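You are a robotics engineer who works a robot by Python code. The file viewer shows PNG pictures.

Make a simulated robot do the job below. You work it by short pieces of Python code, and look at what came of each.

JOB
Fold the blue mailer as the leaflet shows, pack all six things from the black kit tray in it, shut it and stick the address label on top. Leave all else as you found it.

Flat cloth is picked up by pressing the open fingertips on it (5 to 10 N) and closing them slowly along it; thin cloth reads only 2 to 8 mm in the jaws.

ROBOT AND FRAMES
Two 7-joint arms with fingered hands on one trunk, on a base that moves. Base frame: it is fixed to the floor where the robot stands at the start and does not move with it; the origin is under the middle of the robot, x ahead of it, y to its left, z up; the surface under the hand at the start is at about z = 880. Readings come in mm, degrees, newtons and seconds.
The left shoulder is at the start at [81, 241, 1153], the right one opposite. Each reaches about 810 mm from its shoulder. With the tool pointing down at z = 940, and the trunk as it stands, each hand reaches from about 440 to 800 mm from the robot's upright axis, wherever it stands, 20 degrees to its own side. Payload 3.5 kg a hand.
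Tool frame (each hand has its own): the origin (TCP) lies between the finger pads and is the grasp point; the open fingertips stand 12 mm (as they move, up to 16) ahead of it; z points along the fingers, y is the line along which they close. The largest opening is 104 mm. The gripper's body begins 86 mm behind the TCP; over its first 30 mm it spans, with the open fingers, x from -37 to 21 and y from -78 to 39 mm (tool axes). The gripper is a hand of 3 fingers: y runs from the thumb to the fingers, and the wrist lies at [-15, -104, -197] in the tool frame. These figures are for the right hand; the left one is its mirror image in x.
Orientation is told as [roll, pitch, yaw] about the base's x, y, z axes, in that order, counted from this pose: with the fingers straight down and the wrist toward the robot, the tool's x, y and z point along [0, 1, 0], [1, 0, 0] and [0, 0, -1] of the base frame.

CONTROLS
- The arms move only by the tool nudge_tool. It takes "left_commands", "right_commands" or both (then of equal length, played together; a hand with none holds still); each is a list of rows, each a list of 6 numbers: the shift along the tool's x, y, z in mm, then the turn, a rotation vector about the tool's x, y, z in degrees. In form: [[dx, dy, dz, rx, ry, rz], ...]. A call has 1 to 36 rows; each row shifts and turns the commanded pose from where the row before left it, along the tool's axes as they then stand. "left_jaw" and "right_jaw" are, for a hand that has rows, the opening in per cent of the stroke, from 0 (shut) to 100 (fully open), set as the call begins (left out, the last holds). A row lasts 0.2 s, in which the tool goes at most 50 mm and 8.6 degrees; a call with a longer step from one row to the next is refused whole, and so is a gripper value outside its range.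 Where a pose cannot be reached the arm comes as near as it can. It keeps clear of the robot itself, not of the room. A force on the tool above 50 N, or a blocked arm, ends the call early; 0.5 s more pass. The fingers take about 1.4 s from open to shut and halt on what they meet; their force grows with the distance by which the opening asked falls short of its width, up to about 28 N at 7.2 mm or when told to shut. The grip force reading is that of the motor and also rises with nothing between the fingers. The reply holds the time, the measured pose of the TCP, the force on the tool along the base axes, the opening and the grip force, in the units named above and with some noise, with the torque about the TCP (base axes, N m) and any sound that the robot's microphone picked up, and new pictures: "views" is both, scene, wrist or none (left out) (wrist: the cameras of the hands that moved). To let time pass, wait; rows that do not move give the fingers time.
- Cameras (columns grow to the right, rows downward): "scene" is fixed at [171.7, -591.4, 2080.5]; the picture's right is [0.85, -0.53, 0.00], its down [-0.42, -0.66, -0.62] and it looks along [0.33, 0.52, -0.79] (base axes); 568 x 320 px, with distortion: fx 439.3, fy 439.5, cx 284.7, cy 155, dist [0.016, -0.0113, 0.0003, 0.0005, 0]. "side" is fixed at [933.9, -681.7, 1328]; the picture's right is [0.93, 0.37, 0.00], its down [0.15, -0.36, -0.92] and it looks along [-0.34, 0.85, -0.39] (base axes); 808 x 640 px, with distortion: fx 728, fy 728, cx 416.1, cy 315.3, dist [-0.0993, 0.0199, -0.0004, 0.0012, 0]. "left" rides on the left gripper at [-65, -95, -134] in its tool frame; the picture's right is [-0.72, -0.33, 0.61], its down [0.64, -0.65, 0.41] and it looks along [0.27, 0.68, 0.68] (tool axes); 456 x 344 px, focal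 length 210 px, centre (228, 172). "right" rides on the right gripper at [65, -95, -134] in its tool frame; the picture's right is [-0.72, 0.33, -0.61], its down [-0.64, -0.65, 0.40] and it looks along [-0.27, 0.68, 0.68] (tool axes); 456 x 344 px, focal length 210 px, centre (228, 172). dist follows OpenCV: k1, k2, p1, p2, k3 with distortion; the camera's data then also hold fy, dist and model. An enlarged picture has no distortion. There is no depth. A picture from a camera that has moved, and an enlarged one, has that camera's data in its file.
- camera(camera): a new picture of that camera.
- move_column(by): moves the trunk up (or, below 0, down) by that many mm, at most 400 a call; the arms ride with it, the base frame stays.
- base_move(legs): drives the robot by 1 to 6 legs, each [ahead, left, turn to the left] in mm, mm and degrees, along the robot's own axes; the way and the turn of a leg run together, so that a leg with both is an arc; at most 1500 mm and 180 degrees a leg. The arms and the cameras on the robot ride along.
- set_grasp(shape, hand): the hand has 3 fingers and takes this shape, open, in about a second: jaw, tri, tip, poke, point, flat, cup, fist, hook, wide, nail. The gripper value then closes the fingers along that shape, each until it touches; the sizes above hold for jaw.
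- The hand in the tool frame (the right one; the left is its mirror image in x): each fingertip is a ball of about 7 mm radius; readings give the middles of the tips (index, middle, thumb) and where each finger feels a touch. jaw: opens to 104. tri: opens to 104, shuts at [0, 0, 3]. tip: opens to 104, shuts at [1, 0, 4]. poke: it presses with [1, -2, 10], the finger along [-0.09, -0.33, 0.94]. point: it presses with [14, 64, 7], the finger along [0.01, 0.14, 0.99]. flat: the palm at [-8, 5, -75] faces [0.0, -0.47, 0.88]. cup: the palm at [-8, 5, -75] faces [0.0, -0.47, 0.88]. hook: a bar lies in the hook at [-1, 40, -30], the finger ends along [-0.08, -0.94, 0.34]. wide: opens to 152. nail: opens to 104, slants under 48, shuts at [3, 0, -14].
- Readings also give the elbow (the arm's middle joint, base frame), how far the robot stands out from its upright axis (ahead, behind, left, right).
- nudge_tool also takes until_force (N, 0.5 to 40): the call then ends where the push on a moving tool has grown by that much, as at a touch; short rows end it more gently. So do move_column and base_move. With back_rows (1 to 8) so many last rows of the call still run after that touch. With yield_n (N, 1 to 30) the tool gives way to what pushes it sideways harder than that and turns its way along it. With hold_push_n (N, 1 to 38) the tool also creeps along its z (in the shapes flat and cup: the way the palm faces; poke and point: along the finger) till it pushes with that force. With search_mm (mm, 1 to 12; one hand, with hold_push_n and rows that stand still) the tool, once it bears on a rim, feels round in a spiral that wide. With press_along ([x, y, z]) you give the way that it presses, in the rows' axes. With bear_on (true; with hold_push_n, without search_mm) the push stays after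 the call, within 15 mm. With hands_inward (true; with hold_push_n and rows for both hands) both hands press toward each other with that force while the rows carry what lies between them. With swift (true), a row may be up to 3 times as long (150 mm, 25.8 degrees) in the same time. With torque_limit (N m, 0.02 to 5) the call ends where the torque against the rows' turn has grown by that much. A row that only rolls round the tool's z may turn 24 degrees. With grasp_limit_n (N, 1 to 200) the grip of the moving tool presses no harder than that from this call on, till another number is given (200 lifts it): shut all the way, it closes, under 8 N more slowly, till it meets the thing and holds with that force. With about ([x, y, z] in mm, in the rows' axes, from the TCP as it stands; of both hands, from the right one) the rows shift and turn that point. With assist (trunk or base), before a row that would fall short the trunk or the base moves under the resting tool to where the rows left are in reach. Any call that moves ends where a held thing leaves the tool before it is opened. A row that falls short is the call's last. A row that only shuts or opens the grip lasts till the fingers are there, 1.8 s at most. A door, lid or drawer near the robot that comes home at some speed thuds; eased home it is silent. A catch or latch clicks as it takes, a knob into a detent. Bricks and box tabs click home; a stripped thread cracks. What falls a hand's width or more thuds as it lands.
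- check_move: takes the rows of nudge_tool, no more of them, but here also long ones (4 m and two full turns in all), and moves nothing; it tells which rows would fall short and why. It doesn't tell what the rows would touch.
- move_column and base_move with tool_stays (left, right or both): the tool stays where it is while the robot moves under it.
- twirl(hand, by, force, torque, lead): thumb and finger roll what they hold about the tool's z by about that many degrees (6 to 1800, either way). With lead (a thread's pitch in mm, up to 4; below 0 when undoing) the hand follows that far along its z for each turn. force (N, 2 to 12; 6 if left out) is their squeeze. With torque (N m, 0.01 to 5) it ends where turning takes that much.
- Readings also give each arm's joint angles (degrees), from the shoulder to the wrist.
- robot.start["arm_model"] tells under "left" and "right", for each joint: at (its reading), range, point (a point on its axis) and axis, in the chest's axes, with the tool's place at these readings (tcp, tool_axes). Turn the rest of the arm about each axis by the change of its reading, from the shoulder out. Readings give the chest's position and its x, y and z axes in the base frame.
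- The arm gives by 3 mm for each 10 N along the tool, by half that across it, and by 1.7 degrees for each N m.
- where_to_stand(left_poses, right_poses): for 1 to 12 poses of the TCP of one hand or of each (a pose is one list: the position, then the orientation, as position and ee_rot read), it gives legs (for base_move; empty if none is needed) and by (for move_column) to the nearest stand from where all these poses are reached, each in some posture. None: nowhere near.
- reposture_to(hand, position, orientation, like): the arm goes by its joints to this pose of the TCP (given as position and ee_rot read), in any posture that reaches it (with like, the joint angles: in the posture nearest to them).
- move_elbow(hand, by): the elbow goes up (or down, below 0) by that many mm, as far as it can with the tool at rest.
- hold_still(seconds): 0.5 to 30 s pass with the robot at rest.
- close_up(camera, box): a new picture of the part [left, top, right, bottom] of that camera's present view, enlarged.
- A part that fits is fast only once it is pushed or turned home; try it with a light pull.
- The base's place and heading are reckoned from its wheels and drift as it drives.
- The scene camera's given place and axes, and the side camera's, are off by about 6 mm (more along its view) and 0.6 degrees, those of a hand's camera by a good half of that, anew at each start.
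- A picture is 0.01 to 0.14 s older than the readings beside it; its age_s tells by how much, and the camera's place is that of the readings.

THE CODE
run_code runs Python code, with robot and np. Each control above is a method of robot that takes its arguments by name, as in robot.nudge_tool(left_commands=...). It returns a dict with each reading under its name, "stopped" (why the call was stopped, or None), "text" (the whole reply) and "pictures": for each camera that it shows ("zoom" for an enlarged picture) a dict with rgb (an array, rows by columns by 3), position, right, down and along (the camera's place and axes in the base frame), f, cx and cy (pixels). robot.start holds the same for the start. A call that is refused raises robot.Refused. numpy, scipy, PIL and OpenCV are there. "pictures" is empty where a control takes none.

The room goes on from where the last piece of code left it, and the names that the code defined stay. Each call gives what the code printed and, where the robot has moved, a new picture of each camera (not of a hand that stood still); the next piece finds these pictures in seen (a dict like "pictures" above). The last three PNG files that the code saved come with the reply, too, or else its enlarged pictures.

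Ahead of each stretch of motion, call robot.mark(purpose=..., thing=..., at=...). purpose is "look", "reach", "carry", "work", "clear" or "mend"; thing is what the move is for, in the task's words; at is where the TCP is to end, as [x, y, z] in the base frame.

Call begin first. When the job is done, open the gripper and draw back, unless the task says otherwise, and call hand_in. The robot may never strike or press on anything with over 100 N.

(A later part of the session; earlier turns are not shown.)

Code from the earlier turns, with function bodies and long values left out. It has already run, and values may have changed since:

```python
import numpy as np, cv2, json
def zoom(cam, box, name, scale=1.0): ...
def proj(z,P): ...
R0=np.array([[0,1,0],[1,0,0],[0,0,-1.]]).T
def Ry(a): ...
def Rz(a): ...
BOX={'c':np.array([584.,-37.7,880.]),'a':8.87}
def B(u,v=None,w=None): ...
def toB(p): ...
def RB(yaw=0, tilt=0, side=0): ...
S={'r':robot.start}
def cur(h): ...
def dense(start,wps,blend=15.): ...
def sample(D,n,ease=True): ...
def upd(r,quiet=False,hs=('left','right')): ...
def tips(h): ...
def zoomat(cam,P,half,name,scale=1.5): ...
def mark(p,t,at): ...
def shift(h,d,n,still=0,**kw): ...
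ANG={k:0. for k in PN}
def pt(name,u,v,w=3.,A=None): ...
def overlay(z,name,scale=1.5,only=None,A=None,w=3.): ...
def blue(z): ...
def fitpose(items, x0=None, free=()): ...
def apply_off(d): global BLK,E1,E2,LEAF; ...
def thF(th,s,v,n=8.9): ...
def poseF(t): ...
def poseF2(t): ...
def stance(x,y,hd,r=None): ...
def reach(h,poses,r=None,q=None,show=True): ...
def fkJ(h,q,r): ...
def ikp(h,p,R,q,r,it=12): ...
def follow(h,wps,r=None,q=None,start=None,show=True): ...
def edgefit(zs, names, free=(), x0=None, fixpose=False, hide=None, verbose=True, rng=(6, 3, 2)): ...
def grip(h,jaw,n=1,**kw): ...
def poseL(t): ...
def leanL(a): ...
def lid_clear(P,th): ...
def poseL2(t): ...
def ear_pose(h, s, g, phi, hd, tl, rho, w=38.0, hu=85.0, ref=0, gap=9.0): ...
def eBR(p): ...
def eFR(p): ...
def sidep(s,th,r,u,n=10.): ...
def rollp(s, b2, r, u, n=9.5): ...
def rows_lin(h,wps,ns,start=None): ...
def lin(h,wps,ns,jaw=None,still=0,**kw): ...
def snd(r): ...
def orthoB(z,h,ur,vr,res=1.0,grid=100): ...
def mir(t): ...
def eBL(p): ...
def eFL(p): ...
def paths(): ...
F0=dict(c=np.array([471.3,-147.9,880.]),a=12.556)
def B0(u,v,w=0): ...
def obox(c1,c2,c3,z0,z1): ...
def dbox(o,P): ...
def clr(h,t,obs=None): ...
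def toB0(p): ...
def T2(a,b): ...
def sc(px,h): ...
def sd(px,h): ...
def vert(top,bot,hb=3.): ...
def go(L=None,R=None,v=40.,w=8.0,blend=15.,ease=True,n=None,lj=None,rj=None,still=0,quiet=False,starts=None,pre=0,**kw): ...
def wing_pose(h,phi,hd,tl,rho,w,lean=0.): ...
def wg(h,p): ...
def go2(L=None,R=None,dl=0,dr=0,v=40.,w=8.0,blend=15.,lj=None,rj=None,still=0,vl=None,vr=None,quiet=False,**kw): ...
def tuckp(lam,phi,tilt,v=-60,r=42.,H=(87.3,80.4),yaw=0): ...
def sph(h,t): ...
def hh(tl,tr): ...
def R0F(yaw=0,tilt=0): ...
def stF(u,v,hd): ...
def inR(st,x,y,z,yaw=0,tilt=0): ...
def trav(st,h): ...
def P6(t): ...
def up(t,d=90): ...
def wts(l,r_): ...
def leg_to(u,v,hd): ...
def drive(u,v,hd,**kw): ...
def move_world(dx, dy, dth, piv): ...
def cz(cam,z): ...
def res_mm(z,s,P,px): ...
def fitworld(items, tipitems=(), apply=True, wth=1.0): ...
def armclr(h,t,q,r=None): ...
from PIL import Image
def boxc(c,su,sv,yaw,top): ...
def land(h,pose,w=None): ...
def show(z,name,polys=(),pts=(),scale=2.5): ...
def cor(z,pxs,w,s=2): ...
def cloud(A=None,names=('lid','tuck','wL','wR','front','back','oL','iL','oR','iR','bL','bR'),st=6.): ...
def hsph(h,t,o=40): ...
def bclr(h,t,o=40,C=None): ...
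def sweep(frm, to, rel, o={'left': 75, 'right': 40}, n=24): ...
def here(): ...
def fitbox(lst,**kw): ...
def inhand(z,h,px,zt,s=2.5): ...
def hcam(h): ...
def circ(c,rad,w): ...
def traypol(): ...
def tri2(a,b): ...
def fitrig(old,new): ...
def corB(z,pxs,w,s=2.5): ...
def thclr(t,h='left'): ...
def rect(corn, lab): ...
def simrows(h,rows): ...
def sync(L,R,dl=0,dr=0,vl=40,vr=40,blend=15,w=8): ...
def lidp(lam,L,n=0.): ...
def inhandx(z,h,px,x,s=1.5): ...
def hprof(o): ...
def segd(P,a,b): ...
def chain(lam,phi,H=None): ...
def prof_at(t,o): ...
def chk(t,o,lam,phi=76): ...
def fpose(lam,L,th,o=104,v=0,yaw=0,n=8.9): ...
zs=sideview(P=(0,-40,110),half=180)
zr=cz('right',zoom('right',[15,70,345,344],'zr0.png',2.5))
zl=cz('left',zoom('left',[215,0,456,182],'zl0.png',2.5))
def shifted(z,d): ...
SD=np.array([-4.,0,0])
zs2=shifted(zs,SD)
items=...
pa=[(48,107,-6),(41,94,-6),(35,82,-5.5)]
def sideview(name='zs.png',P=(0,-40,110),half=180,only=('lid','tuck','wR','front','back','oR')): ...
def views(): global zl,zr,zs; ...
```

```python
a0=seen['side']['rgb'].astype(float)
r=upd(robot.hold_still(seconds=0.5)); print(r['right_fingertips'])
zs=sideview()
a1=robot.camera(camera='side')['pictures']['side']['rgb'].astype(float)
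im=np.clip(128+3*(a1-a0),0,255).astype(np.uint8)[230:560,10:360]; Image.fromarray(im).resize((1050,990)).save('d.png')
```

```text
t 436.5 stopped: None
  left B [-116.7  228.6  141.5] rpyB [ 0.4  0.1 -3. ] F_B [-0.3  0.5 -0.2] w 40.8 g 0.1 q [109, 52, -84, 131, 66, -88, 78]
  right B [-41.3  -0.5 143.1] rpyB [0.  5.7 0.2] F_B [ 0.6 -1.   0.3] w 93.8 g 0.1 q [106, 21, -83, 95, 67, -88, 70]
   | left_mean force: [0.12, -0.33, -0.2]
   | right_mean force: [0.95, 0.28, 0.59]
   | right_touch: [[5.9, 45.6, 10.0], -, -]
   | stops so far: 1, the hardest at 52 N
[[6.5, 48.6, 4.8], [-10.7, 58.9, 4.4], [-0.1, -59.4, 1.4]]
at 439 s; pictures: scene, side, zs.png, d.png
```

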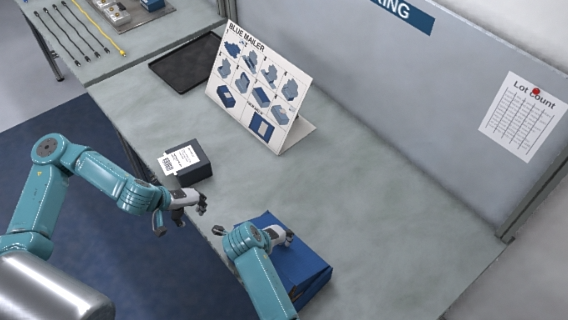

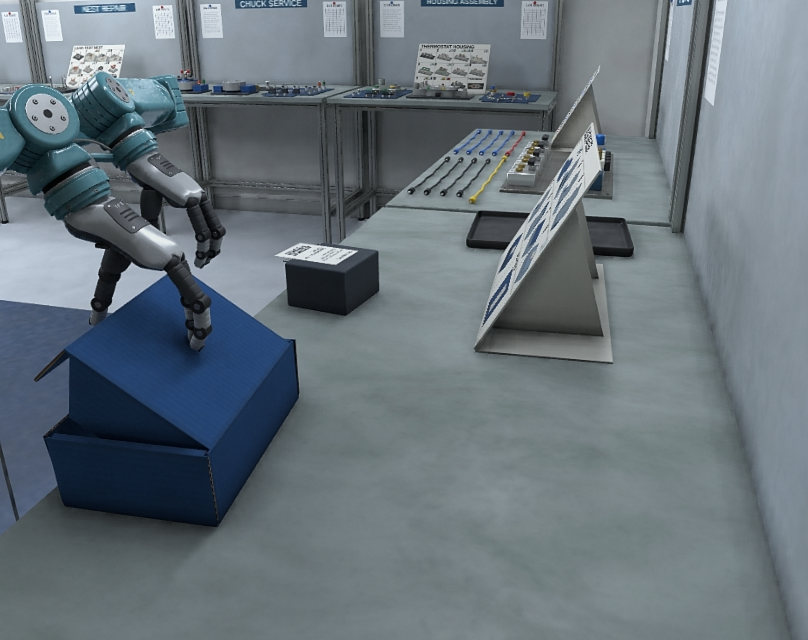

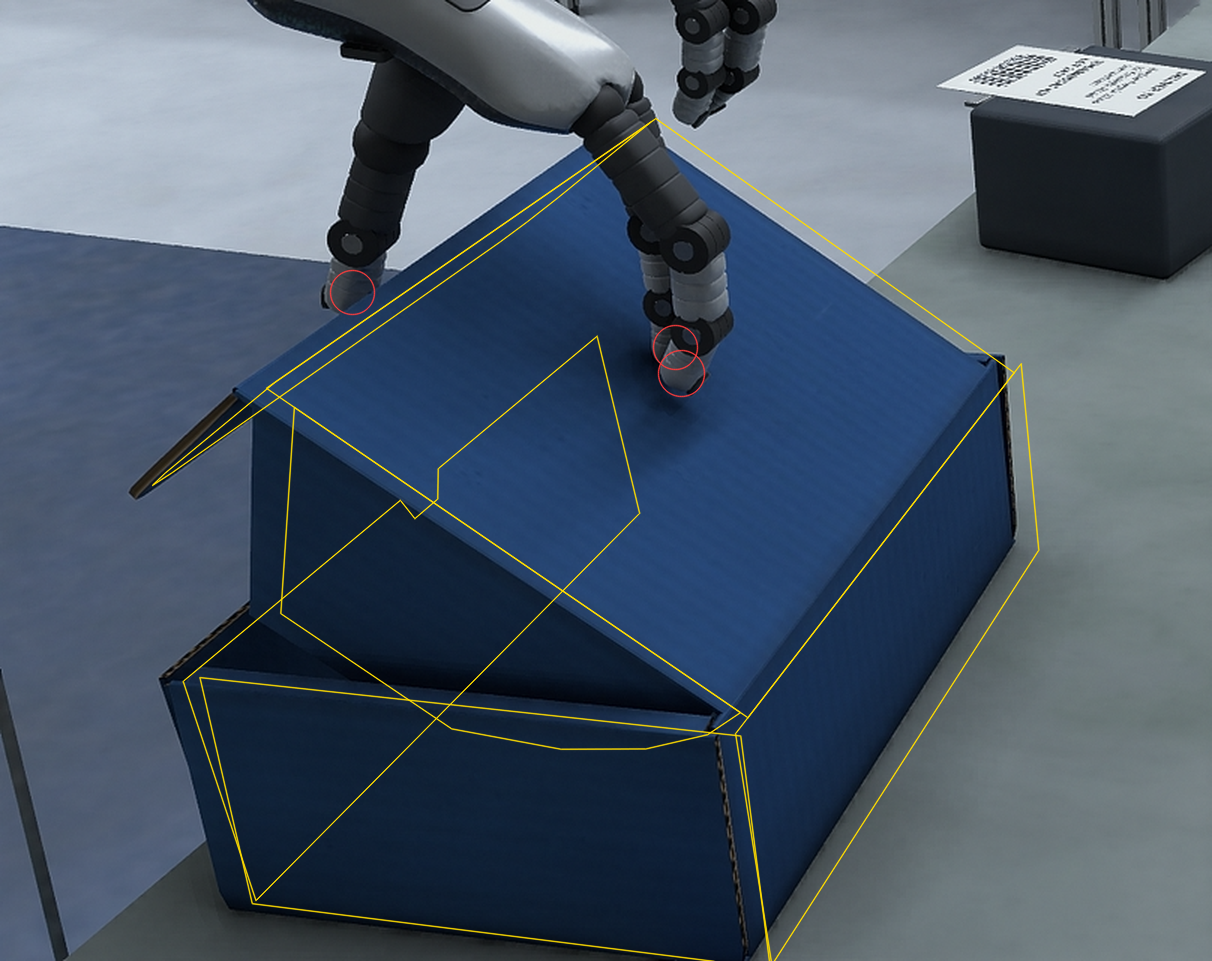

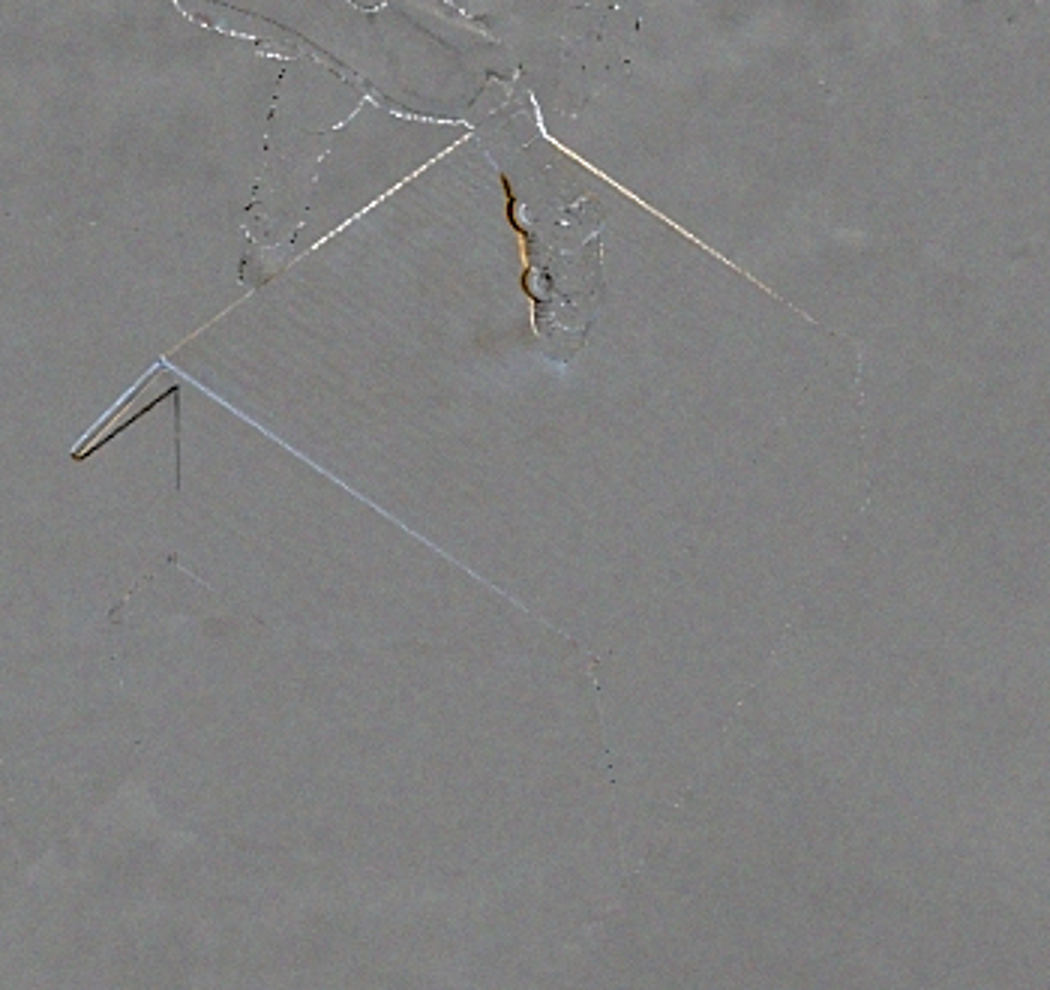

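```python
items=[(zs,1.5,'lid',(162,-115,0.),(724,712)),(zs,1.5,'lid',(320,-115,0.),(234,390)),(zs,1.5,'front',(-159,-123,0.),(161,680)),(zs,1.5,'base',(-83,-126,0.),(229,908)),(zs,1.5,'base',(83,126,0.),(1015,541)),(zs,1.5,'oR',(83,-204,0.),(716,735)),(zs,1.5,'tuck',(390,-86,1.5),(133,494)),
 (zl,2.5,'base',(-84,125,0.),(645,810)),(zl,2.5,'front',(-159,123,1.5),(598,676)),(zl,2.5,'front',(-159,11.5,1.5),(1110,243)),(zl,2.5,'lid',(320,115,1.5),(341,265)),
 (zr,2.5,'lid',(320,115,1.5),(209,166)),(zr,2.5,'lid',(320,-115,1.5),(950,767)),(zr,2.5,'tuck',(390,86,0.),(85,556))]
fitpose(items,free=('back','lid','tuck','front'))
print(toB0(BOX['c']),BOX['a']-F0['a'], toB(cur('right')[0]), [np.round(toB(t),1) for t in tips('right')])
print('hinge',pt('back',161.5,0,1.5),'E',pt('lid',320,0,1.5),'tip',pt('tuck',390,0,1.5),'wall',pt('front',-159,20,1.5))
Hh=pt('back',161.5,0,1.5)[[0,2]]; lam0=180-ANG['back']-ANG['lid']; print(lam0); chk(cur('right'),104,lam0,ANG['tuck'])
def sq(lam,phi,r,L,v=0):
    H,E,T=chain(lam,phi); b=(T-E)/70; n=np.array([b[1],-b[0]]); th=E+b*r+n*8.5; f=lidp(lam,L,8.0); d=f-th
    o=np.linalg.norm(d)-14.8; tilt=np.degrees(np.arctan2(d[1],d[0])); R=RB(0,tilt); m=(f+th)/2
    return (B([m[0],v,m[1]])-R@np.array([0,0,3.4]),R),o,T,th,tilt
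for x in[(33,73,52,76),(31.5,82,52,76),(30,91,52,77),(28.5,99,52,78),(27,106,52,79),(22,106,52,79)]:
    t,o,T,th,tilt=sq(*x); print(x,'TCP',np.round(toB(t[0]),1),'o %.1f tilt %.1f'%(o,tilt),'tip',np.round(T,1),'thumb',np.round(th,1))
```

```text
box [425.41, -182.96, 8.32]
back 93.3
lid 52.6
tuck 73.2
front 85.1
res mm [-1.9 -0.1 -0.6  0.2 -1.1  0.8 -0.8  1.   3.1  3.  -0.   0.9  6.1 -6.2  2.7  1.   0.8 -0.5 -1.  -0.8  1.4 -0.  -1.7  2.2 -3.3 -0.9  0.8  0.9]
[-23.7   0.6  -0. ] -0.504490217953931 [-34.4   0.9 143.1] [array([ 13.5,   7.4, 133.5]), array([ 23.7,  -9.8, 132.9]), array([-93.7,   0.9, 147.6])]
hinge [77.9  0.  80.4] E [-53.4   0.  169.2] tip [-107.7    0.   125. ] wall [-89.   20.   77.7]
34.07405954799467
lam 34 phi 73 TCP [-34. 143.] tip [-108.  125.] f-lid [5, 20, 39, 49, 59, 56, 60] f-tuck 56 th-tuck [-1, 12, 20, 23, 40, 53] r 46 th-wall 59
(33, 73, 52, 76) TCP [-40.6  -0.  137.5] o 104.6 tilt -5.4 tip [-108.6  121.7] thumb [-100.3  139.8]
(31.5, 82, 52, 76) TCP [-39.7   0.  131.1] o 99.4 tilt -0.8 tip [-101.7  109.2] thumb [-96.9 128.5]
(30, 91, 52, 77) TCP [-38.6  -0.  125.4] o 92.7 tilt 4.0 tip [-93.3  98.4] thumb [-92.  118.3]
(28.5, 99, 52, 78) TCP [-37.3  -0.  120.6] o 86.2 tilt 8.4 tip [-84.7  90. ] thumb [-86.7 109.8]
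(27, 106, 52, 79) TCP [-35.9   0.  116.5] o 80.2 tilt 12.4 tip [-76.7  83.6] thumb [-81.6 102.9]
(22, 106, 52, 79) TCP [-38.6  -0.  106.4] o 80.2 tilt 17.4 tip [-76.4  70.1] thumb [-82.9  88.9]
at 439 s; pictures: none, as the robot has not moved
```

```python
mark('work','tuck the lid flap inside the front wall',B([-38,0,106]))
prev=None
for x,ex in[((32,82,48,79),0.5),((30,91,49,80),1),((28.5,99,50,80),1.5),((27,106,51,80),2)]:
    t,o,T,th,tilt=sq(*x)
    r=go(R=[t],v=3.5,w=1.8,ease=False,rj=float((o-ex)/1.04),starts={'right':prev} if prev else None,quiet=True,still=2 if x[1]==106 else 0); prev=t
    print(x,'o %.0f'%o,np.round(toB(cur('right')[0]),1),r['right_fingertips'],r['right_contact_force'],r['right_grasp_force'],r.get('right_touch'),r['stopped'])
    if r['stopped']: break
ANG.update(lid=180-27-ANG['back'],tuck=106)
zs=sideview(P=(-40,-60,100),half=150)
zl=cz('left',zoom('left',[256,0,456,151],'zl.png',2.5)); overlay(zl,'zl.png',2.5,only=['lid','tuck','front','oL'],w=1.5)
```

```text
(32, 82, 48, 79) o 94 [-40.   -0.1 134.9] [[6.1, 51.5, 3.8], [-10.9, 54.8, 4.9], [-0.9, -52.1, 4.0]] [-1.8, -0.4, 3.5] 5.1 [[5.9, 48.4, 9.4], None, [-0.6, -45.0, 7.7]] None
(30, 91, 49, 80) o 89 [-41.4   1.5 126.9] [[6.3, 48.6, 4.9], [-10.9, 54.8, 4.9], [-0.4, -49.8, 4.9]] [-1.1, -0.6, 1.5] 5.1 [[6.2, 46.2, 9.9], None, [-0.4, -44.9, 7.7]] None
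t 444.2 stopped: stopped in row 3 (right hand): the held thing left the tool; the commanded pose is now the measured one
  right B [-39.5   2.4 122.3] rpyB [-0.1 -7.2 -0. ] F_B [-2.1  0.4  1.2] w 95.0 g 5.5 q [105, 25, -88, 109, 52, -86, 82]
   | right_touch: [-, -, [-0.7, -43.9, 6.8]]
   | right joints allow a turn about the tool's z of: [130.0, -160.0]
   | stops so far: 1, the hardest at 52 N
   | stopped in row 3 (right hand): the held thing left the tool; the commanded pose is now the measured one
(28.5, 99, 50, 80) o 84 [-39.5   2.4 122.3] [[6.1, 48.4, 4.8], [-10.9, 54.8, 4.9], [-1.0, -49.9, 4.3]] [-2.1, 0.1, 1.2] 5.5 [None, None, [-0.7, -43.9, 6.8]] stopped in row 3 (right hand): the held thing left the tool; the commanded pose is now the measured one
at 447 s; pictures: scene, right, side, zs.png, zl.png
```

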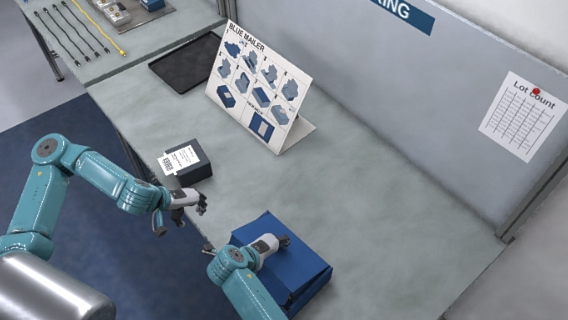

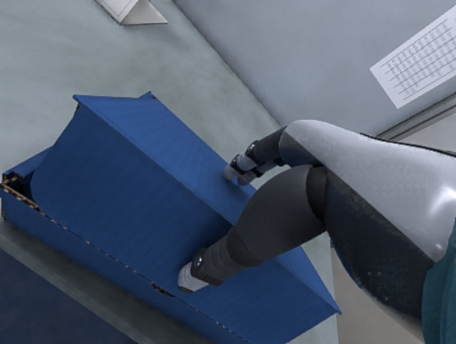

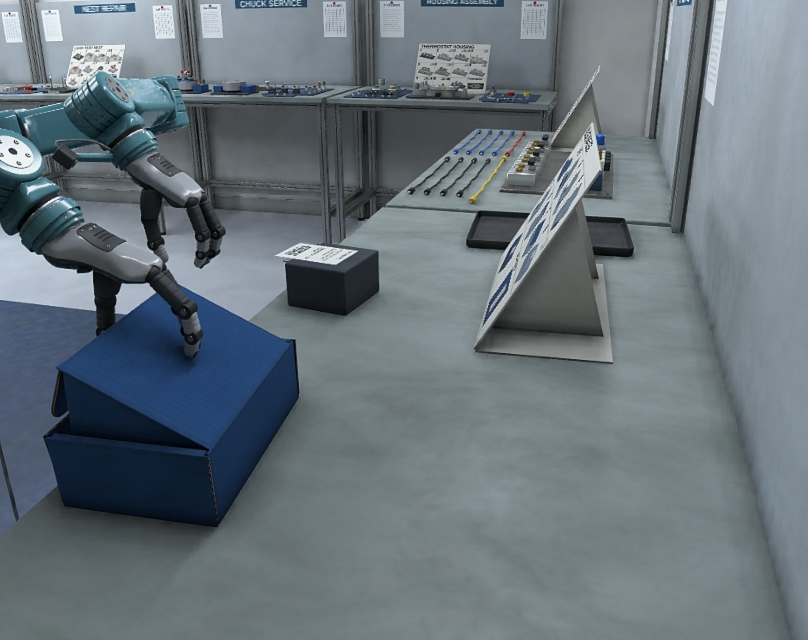

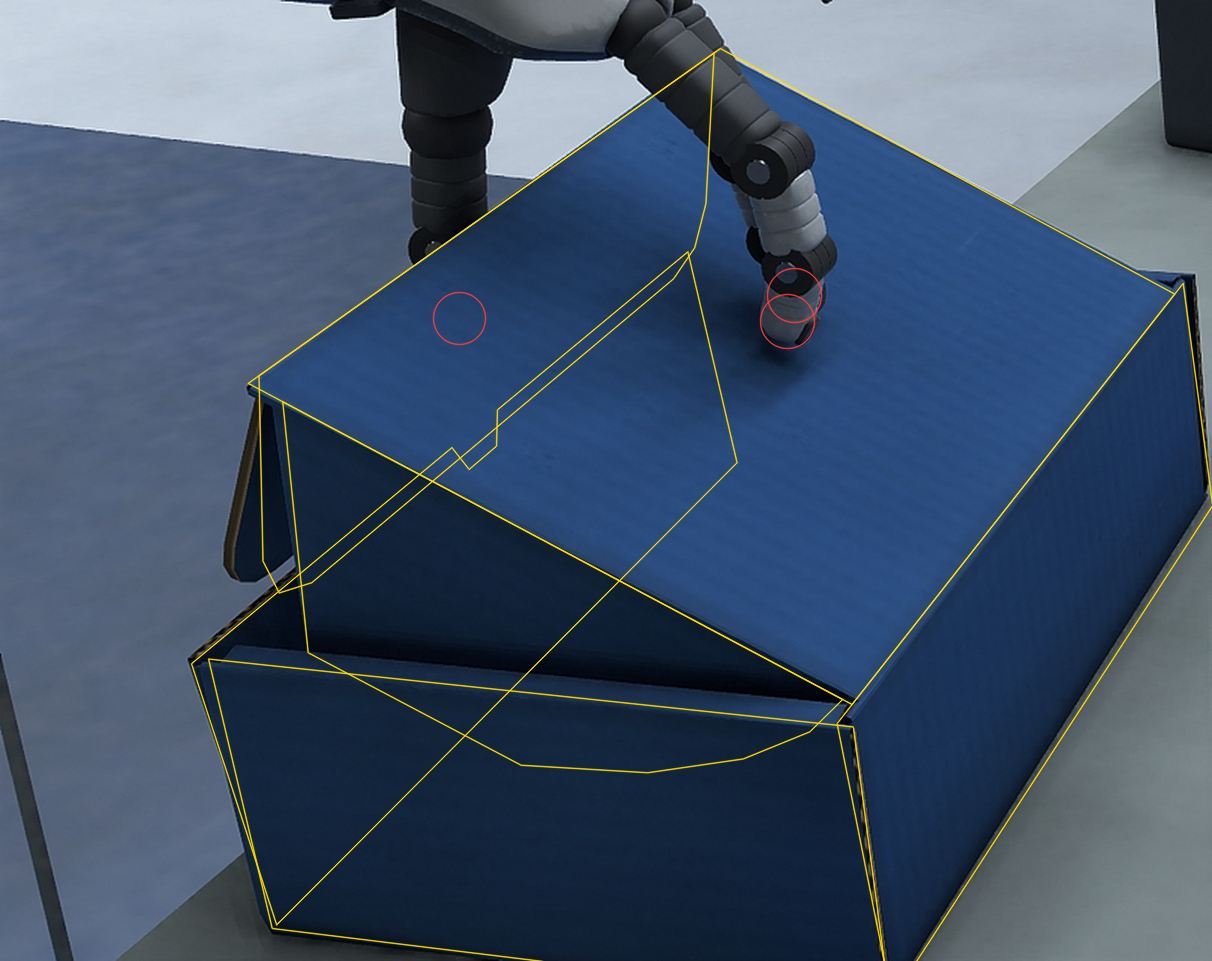

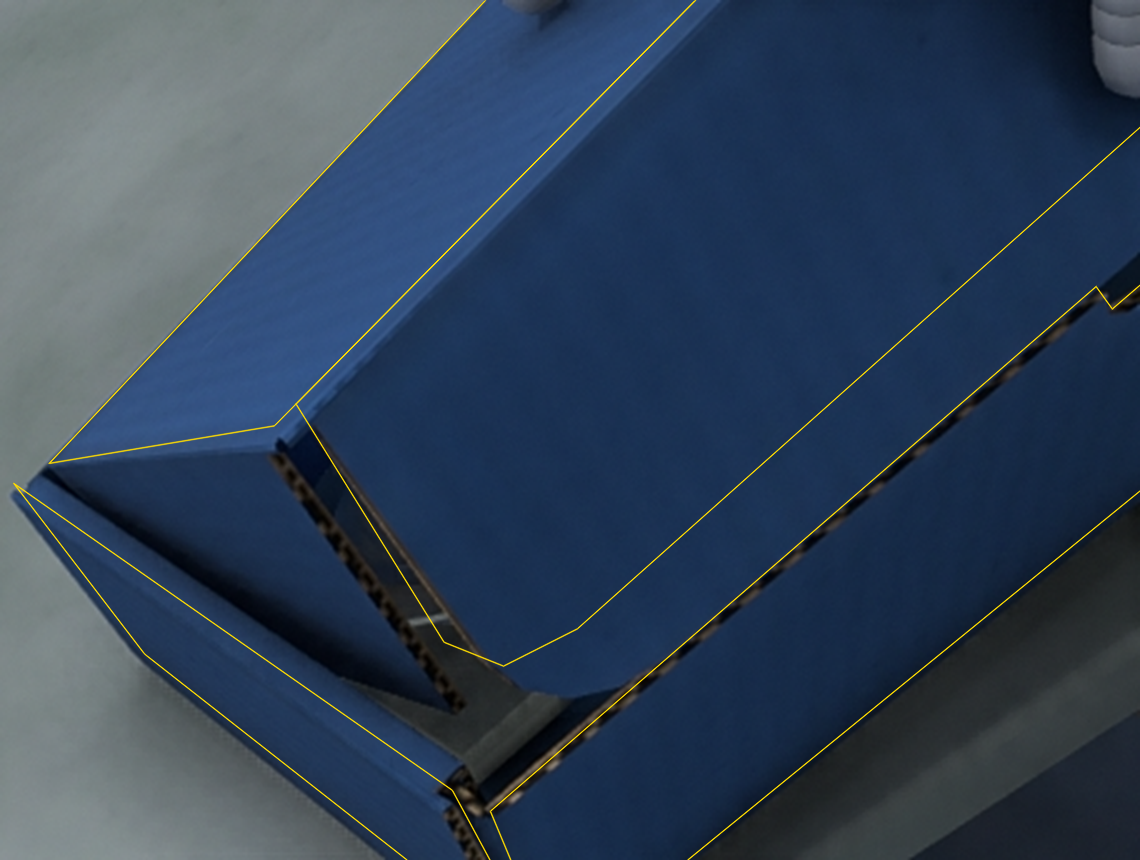

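```python
zr=cz('right',zoom('right',[0,70,360,344],'zr.png',2.5))
items=[(zs,1.5,'lid',(162,-115,0.),(849,702)),(zs,1.5,'lid',(320,-115,1.5),(249,388)),(zs,1.5,'lid',(320,115,0.),(722,50)),(zs,1.5,'front',(-159,-123,0.),(189,660)),(zs,1.5,'base',(-83,-126,0.),(273,933)),(zs,1.5,'oR',(83,-204,0.),(852,726)),
 (zs,1.5,'tuck',(366,-111,1.5),(229,550)),(zl,2.5,'tuck',(366,111,1.5),(483,658)),
 (zl,2.5,'front',(-159,123,1.5),(488,808)),(zl,2.5,'front',(-159,11.5,1.5),(1100,292)),(zl,2.5,'lid',(320,115,1.5),(281,443)),(zl,2.5,'lid',(163,115,1.5),(48,466))]
fitpose(items,free=('back','lid','tuck','front'))
print(toB0(BOX['c']),BOX['a']-F0['a'], toB(cur('right')[0]), [np.round(toB(t),1) for t in tips('right')])
print('hinge',pt('back',161.5,0,1.5),'E',pt('lid',320,0,1.5),'tip',pt('tuck',390,0,1.5),'wall',pt('front',-159,20,1.5))
Hh=pt('back',161.5,0,1.5)[[0,2]]; lam0=180-ANG['back']-ANG['lid']; print(lam0)
overlay(zr,'zr.png',2.5,only=['lid','tuck','front'],w=1.5); overlay(zs,'zs.png',1.5,only=['lid','tuck','front'],w=1.5)
```

```text
box [425.64, -182.35, 8.33]
back 93.5
lid 60.9
tuck 94.0
front 84.8
res mm [ 1.  -1.1 -0.8  1.6 -1.1  1.2 -0.5  0.8 -0.6  0.6  0.4  0.7 -0.3 -2.6 -1.8 -1.4  0.1  1.1 -1.  -0.2  0.9  0.9  0.1 -0.4]
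[-23.3   1.2  -0. ] -0.4902925743689899 [-39.8   1.8 122.3] [array([  8.8,   7.9, 123.6]), array([ 15.2,  -9.1, 124.3]), array([-88.8,   0.9, 111.8])]
hinge [77.7  0.  80.4] E [-65.3   0.  148.8] tip [-91.    0.   83.7] wall [-89.5  20.   77.7]
25.593545384539993
at 449 s; pictures: zr.png, zs.png
```

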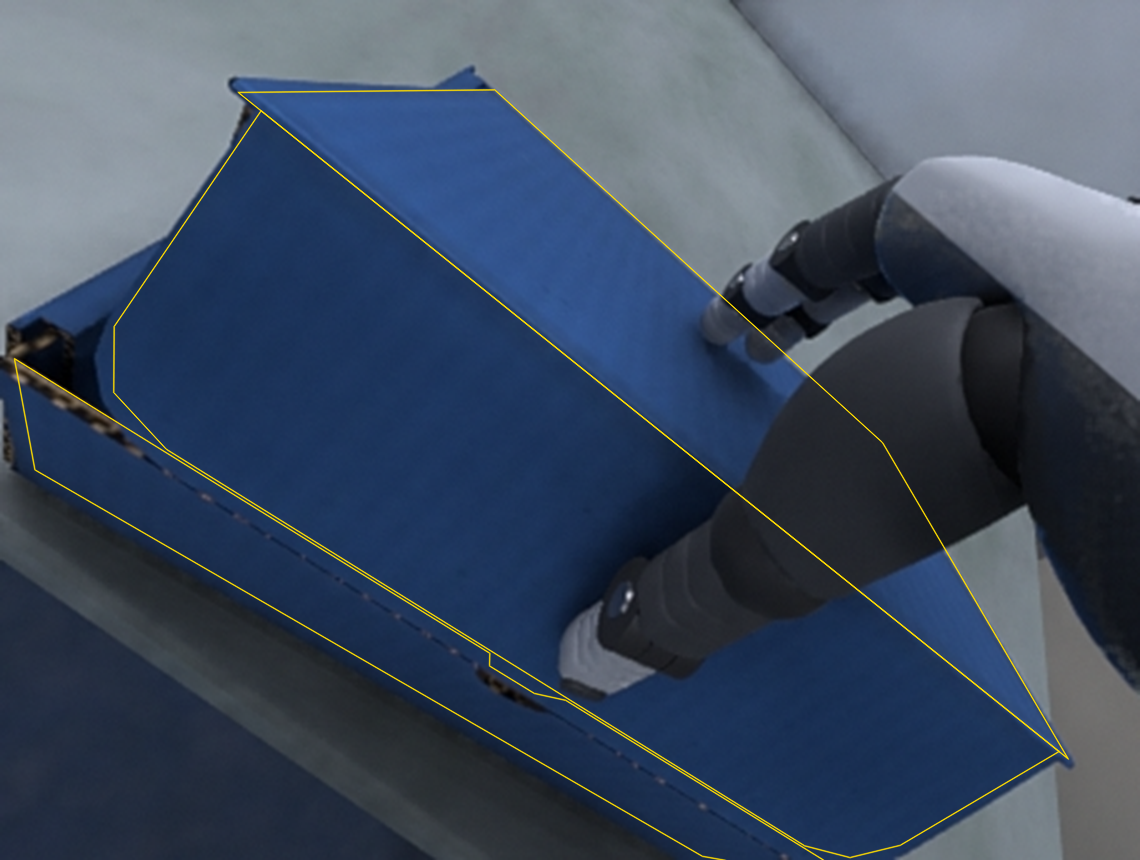

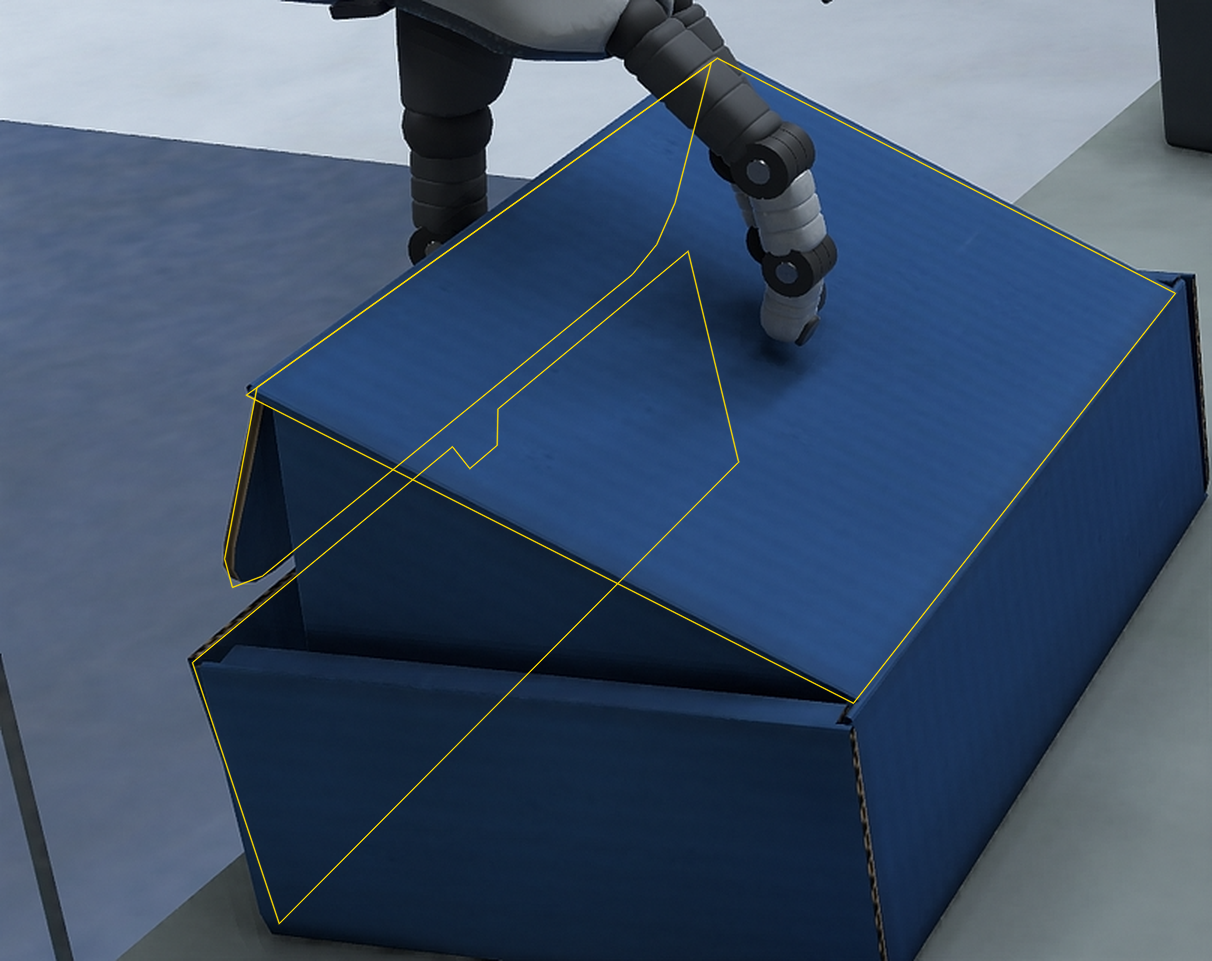

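```python
r=shift('right',[8,0,0.5],3,still=2)
print([np.round(toB(t),1) for t in tips('right')])
ANG.update(tuck=105)
zs=sideview(P=(-40,-60,100),half=150)
zl=cz('left',zoom('left',[256,0,456,151],'zl.png',2.5)); overlay(zl,'zl.png',2.5,only=['lid','tuck','front','oL'],w=1.5)
```

```text
t 452.0 stopped: None
  left B [-109.3  229.8  141.7] rpyB [ 0.4  0.1 -3.2] F_B [ 0.  -0.5  0. ] w 40.8 g 0.0 q [109, 52, -84, 131, 66, -89, 78]
  right B [-31.6   0.4 123.9] rpyB [-0.1 -7.1 -0. ] F_B [-1.7  0.1  1.5] w 94.4 g 4.9 q [105, 25, -88, 107, 52, -85, 81]
   | left_mean force: [0.35, -0.58, -0.42]
   | right_mean force: [-1.59, -0.51, 0.99]
   | right_touch: [-, -, [0.1, -44.6, 7.9]]
   | right joints allow a turn about the tool's z of: [130.0, -150.0]
   | stops so far: 1, the hardest at 52 N
[array([ 17. ,   6.5, 125.1]), array([ 23.4, -10.5, 125.8]), array([-81.8,  -0.4, 113.9])]
at 455 s; pictures: scene, right, side, zs.png, zl.png
```

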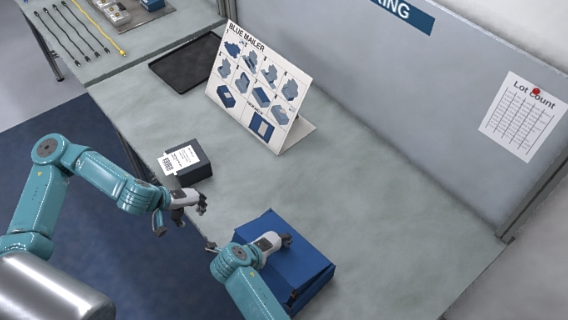

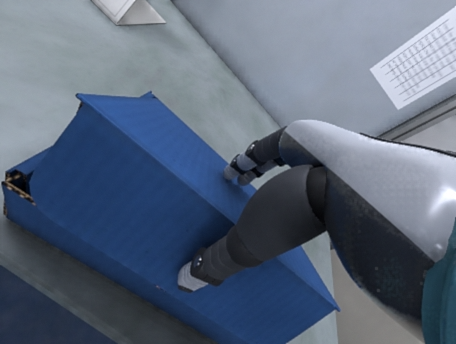

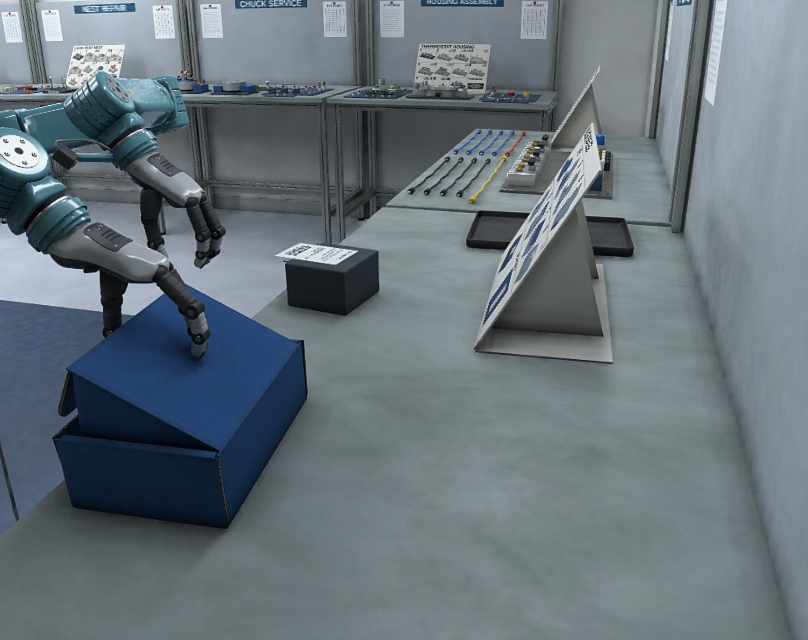

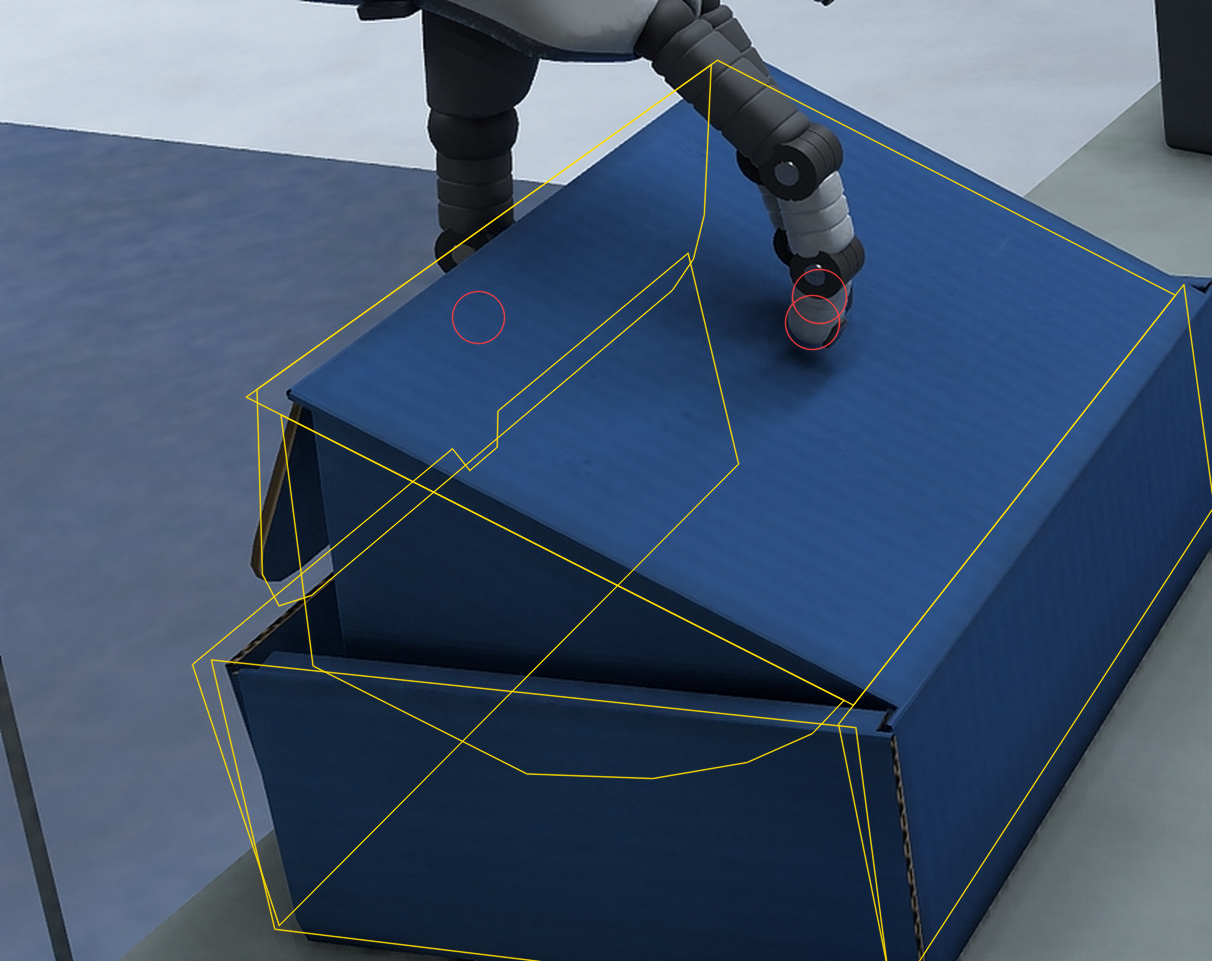

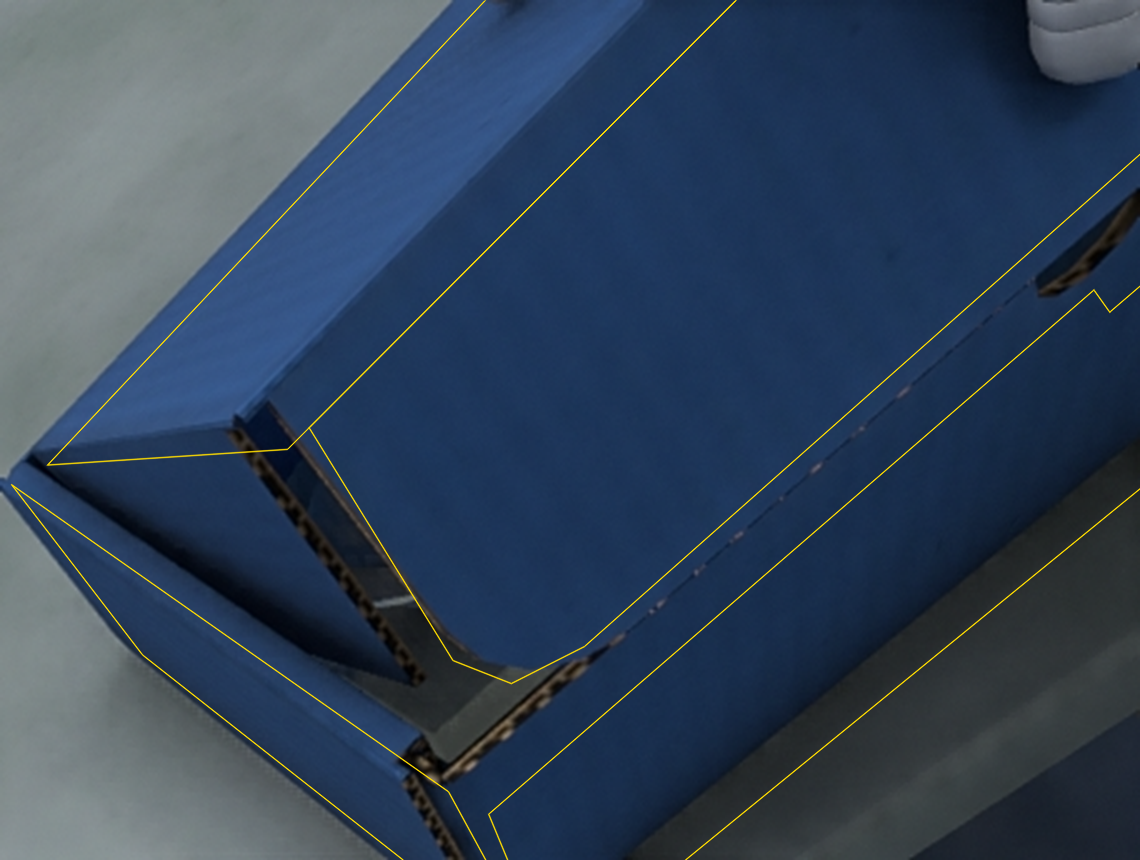

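```python
items=[(zs,1.5,'lid',(162,-115,0.),(893,709)),(zs,1.5,'lid',(320,-115,1.5),(290,394)),(zs,1.5,'front',(-159,-123,0.),(227,664)),(zs,1.5,'base',(-83,-126,0.),(307,940)),(zs,1.5,'oR',(83,-204,0.),(892,734)),
 (zs,1.5,'tuck',(366,-111,1.5),(257,550)),(zl,2.5,'tuck',(366,111,1.5),(445,630)),
 (zl,2.5,'front',(-159,123,1.5),(443,778)),(zl,2.5,'front',(-159,11.5,1.5),(1033,283)),(zl,2.5,'lid',(320,115,1.5),(238,419)),(zl,2.5,'lid',(163,115,1.5),(33,456))]
fitpose(items,free=('back','lid','tuck','front'))
print(toB0(BOX['c']),BOX['a']-F0['a'], toB(cur('right')[0]), [np.round(toB(t),1) for t in tips('right')])
print('hinge',pt('back',161.5,0,1.5),'E',pt('lid',320,0,1.5),'tip',pt('tuck',390,0,1.5),'wall',pt('front',-159,20,1.5))
Hh=pt('back',161.5,0,1.5)[[0,2]]; lam0=180-ANG['back']-ANG['lid']; print(lam0)
CL,CLab=cloud()
def hh2(tl,tr,ol=41,orr=85):
    a,ra=hsph('left',tl,ol); b,rb=hsph('right',tr,orr); D=np.linalg.norm(a[:,None]-b[None],axis=2)-ra[:,None]-rb[None]; return int(D.min())
for yaw,side,v in[(-84,0,30),(-84,8,30),(-75,0,30),(-84,-8,30)]:
    R=Rz(BOX['a'])@Ry(side)@Rz(yaw)@R0
    tb=(B([104,v,48]),R); wl=[(B([60,200,135]),RB(-50)),(B([125,110,100]),R),tb]
    print(yaw,side,R[:,2]@Rz(BOX['a'])); follow('left',wl); Sx=sample(dense(cur('left'),wl,30),24,False)
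    print([bclr('left',t,41)[0] for t in Sx],bclr('left',tb,41),min(hh2(t,cur('right')) for t in Sx),min(clr('left',t)[0]['block'] for t in Sx),min(armclr('left',t,S['r']['left_joint angles'])[1] for t in Sx[::3]))
```

```text
box [435.08, -181.04, 8.43]
back 93.1
lid 61.2
tuck 91.3
front 85.2
res mm [ 0.3 -1.4 -1.2  1.4 -0.5  1.3 -0.4  0.5  0.4  0.2  0.  -2.2 -1.5 -0.9  0.9  1.2 -1.4 -1.1  1.3  1.3 -0.7 -0.8]
[-13.8   1.   -0. ] -0.3953883655060242 [-41.1   0.6 123.9] [array([  7.5,   6.6, 125.1]), array([ 13.8, -10.5, 125.8]), array([-91.3,  -0.2, 113.9])]
hinge [78.2  0.  80.4] E [-64.7   0.  149. ] tip [-93.6   0.   85.2] wall [-88.9  20.   77.7]
25.634857269559298
-84 0 [ 0.  0. -1.]
   left [101, 33, -78, 69, 93, -66, -12] err 0.0 margin 17 elbowB [-226.  438.  276.]
   left [99, 3, -71, 14, 105, -74, -69] err 89.7 margin 10 elbowB [-214.  223.  306.]
   left [95, -6, -75, 14, 106, -66, -69] err 105.3 margin 12 elbowB [-229.  179.  274.]
[91, 86, 82, 78, 75, 72, 70, 67, 66, 64, 60, 53, 44, 35, 29, 26, 29, 31, 29, 24, 24, 21, 15, 8] (8, 'back', 17) 59 205 244
-84 8 [-0.1 -0.  -1. ]
   left [101, 33, -78, 69, 93, -66, -12] err 0.0 margin 17 elbowB [-226.  438.  276.]
   left [106, -7, -69, 2, 110, -83, -73] err 77.6 margin 0 elbowB [-199.  291.  264.]
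   left [99, -13, -73, 2, 114, -75, -73] err 86.5 margin 0 elbowB [-204.  259.  242.]
[91, 86, 82, 78, 75, 72, 70, 67, 66, 64, 59, 52, 43, 34, 28, 26, 29, 31, 29, 24, 24, 22, 17, 11] (11, 'back', 7) 69 204 223
-75 0 [ 0.  0. -1.]
   left [101, 33, -78, 69, 93, -66, -12] err 0.0 margin 17 elbowB [-226.  438.  276.]
   left [103, -7, -71, 2, 106, -73, -70] err 26.6 margin 0 elbowB [-201.  268.  278.]
   left [100, -18, -70, 5, 109, -69, -68] err 24.9 margin 1 elbowB [-208.  236.  250.]
[91, 87, 83, 79, 76, 74, 71, 69, 67, 65, 63, 59, 51, 41, 32, 28, 30, 30, 22, 19, 20, 14, 10, 3] (3, 'back', 17) 55 205 251
-84 -8 [ 0.1  0.  -1. ]
   left [101, 33, -78, 69, 93, -66, -12] err 0.0 margin 17 elbowB [-226.  438.  276.]
   left [101, -1, -70, 11, 104, -71, -76] err 21.9 margin 9 elbowB [-208.  239.  289.]
   left [96, -8, -73, 14, 103, -63, -70] err 17.5 margin 0 elbowB [-212.  220.  254.]
[91, 86, 82, 78, 75, 72, 70, 67, 66, 64, 59, 52, 43, 35, 29, 27, 29, 31, 29, 25, 22, 19, 13, 3] (3, 'back', 17) 49 205 257
at 455 s; pictures: none, as the robot has not moved
```

```python
tb=(B([60,127,56]),RB(-45)); wl=[(B([10,195,140]),RB(-28)),(B([69,134,125]),RB(-45)),(B([67,130,62]),RB(-45)),tb]
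follow('left',wl); Sx=sample(dense(cur('left'),wl,22),24,False)
print([bclr('left',t,90)[0] for t in Sx],bclr('left',tb,90),[hh2(t,cur('right'),90) for t in Sx],min(clr('left',t)[0]['block'] for t in Sx))
```

```text
left [104, 41, -82, 95, 75, -68, 32] err 0.0 margin 19 elbowB [-246.  473.  286.]
   left [101, 24, -79, 66, 86, -63, 0] err 0.0 margin 47 elbowB [-209.  391.  275.]
   left [95, 24, -82, 68, 83, -57, 1] err 0.0 margin 47 elbowB [-211.  394.  244.]
   left [94, 25, -82, 70, 81, -56, 3] err 0.0 margin 48 elbowB [-212.  398.  241.]
[90, 85, 81, 76, 71, 67, 63, 60, 57, 53, 49, 45, 41, 37, 35, 35, 34, 30, 25, 18, 13, 11, 7, 4] (4, 'back', 7) [78, 74, 72, 70, 69, 69, 71, 73, 75, 78, 80, 82, 83, 84, 86, 88, 90, 92, 93, 93, 94, 94, 94, 92] 206
at 455 s; pictures: none, as the robot has not moved
```

```python
tb=(B([57.5,127,56]),RB(-45)); wl=[(B([10,195,140]),RB(-28)),(B([69,134,125]),RB(-45)),(B([66,130,64]),RB(-45)),tb]
mark('reach','back wall of the mailer, to steady it',tb[0])
r=go(L=wl,v=30,blend=16,lj=59,still=1)
print([np.round(toB(t),1) for t in tips('left')],r.get('left_touch'))
if not r['stopped']:
    mark('work','tuck the lid flap inside the front wall',B([-29,0,124]))
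    r=shift('right',[11,0,0],4,still=2)
    print([np.round(toB(t),1) for t in tips('right')])
    ANG.update(tuck=105)
    zs=sideview(P=(-10,-60,100),half=180)
    zr=cz('right',zoom('right',[0,70,360,344],'zr.png',2.5)); overlay(zr,'zr.png',2.5,only=['lid','tuck','front'],w=1.5)
```

```text
t 458.7 stopped: None
  left B [ 58.7 128.   56.2] rpyB [  0.1  -0.2 -44.8] F_B [1.7 0.3 1.1] w 91.3 g 0.1 q [94, 25, -83, 71, 81, -56, 4]
   | left_touch: [[-12.1, 44.4, -23.9], -, -]
   | right_touch: [[6.0, 44.1, 9.2], -, [-0.7, -43.4, 6.5]]
   | left joints allow a turn about the tool's z of: [40.0, -110.0]
   | stops so far: 1, the hardest at 52 N
[array([91.9, 87.1, 53.1]), array([102.6, 100.2,  52.1]), array([ 21.4, 165.9,  52.7])] [[-12.1, 44.4, -23.9], None, None]
t 460.5 stopped: None
  left B [ 58.3 127.9  55.9] rpyB [  0.   -0.1 -44.8] F_B [1.7 1.9 1.1] w 90.4 g 0.0 q [94, 25, -83, 71, 81, -56, 4]
  right B [-30.6   1.6 123.9] rpyB [ 0.  -7.2 -0.1] F_B [-2.3 -1.4  1.8] w 76.7 g 0.5 q [104, 24, -88, 105, 52, -84, 79]
   | left_mean force: [1.74, 1.38, 0.17]
   | left_touch: [[-11.5, 45.1, -24.6], -, -]
   | right_mean force: [-3.02, -1.66, 2.32]
   | right_touch: [[6.2, 39.6, 9.4], -, [-0.5, -42.4, 4.9]]
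   | right joints allow a turn about the tool's z of: [120.0, -140.0]
   | stops so far: 1, the hardest at 52 N
[array([ 12.2,   7.4, 125.7]), array([ 16.9,  -9.9, 125.9]), array([-77.8,   0.5, 115. ])]
at 461 s; pictures: scene, right, left, side, zs.png, zr.png
```

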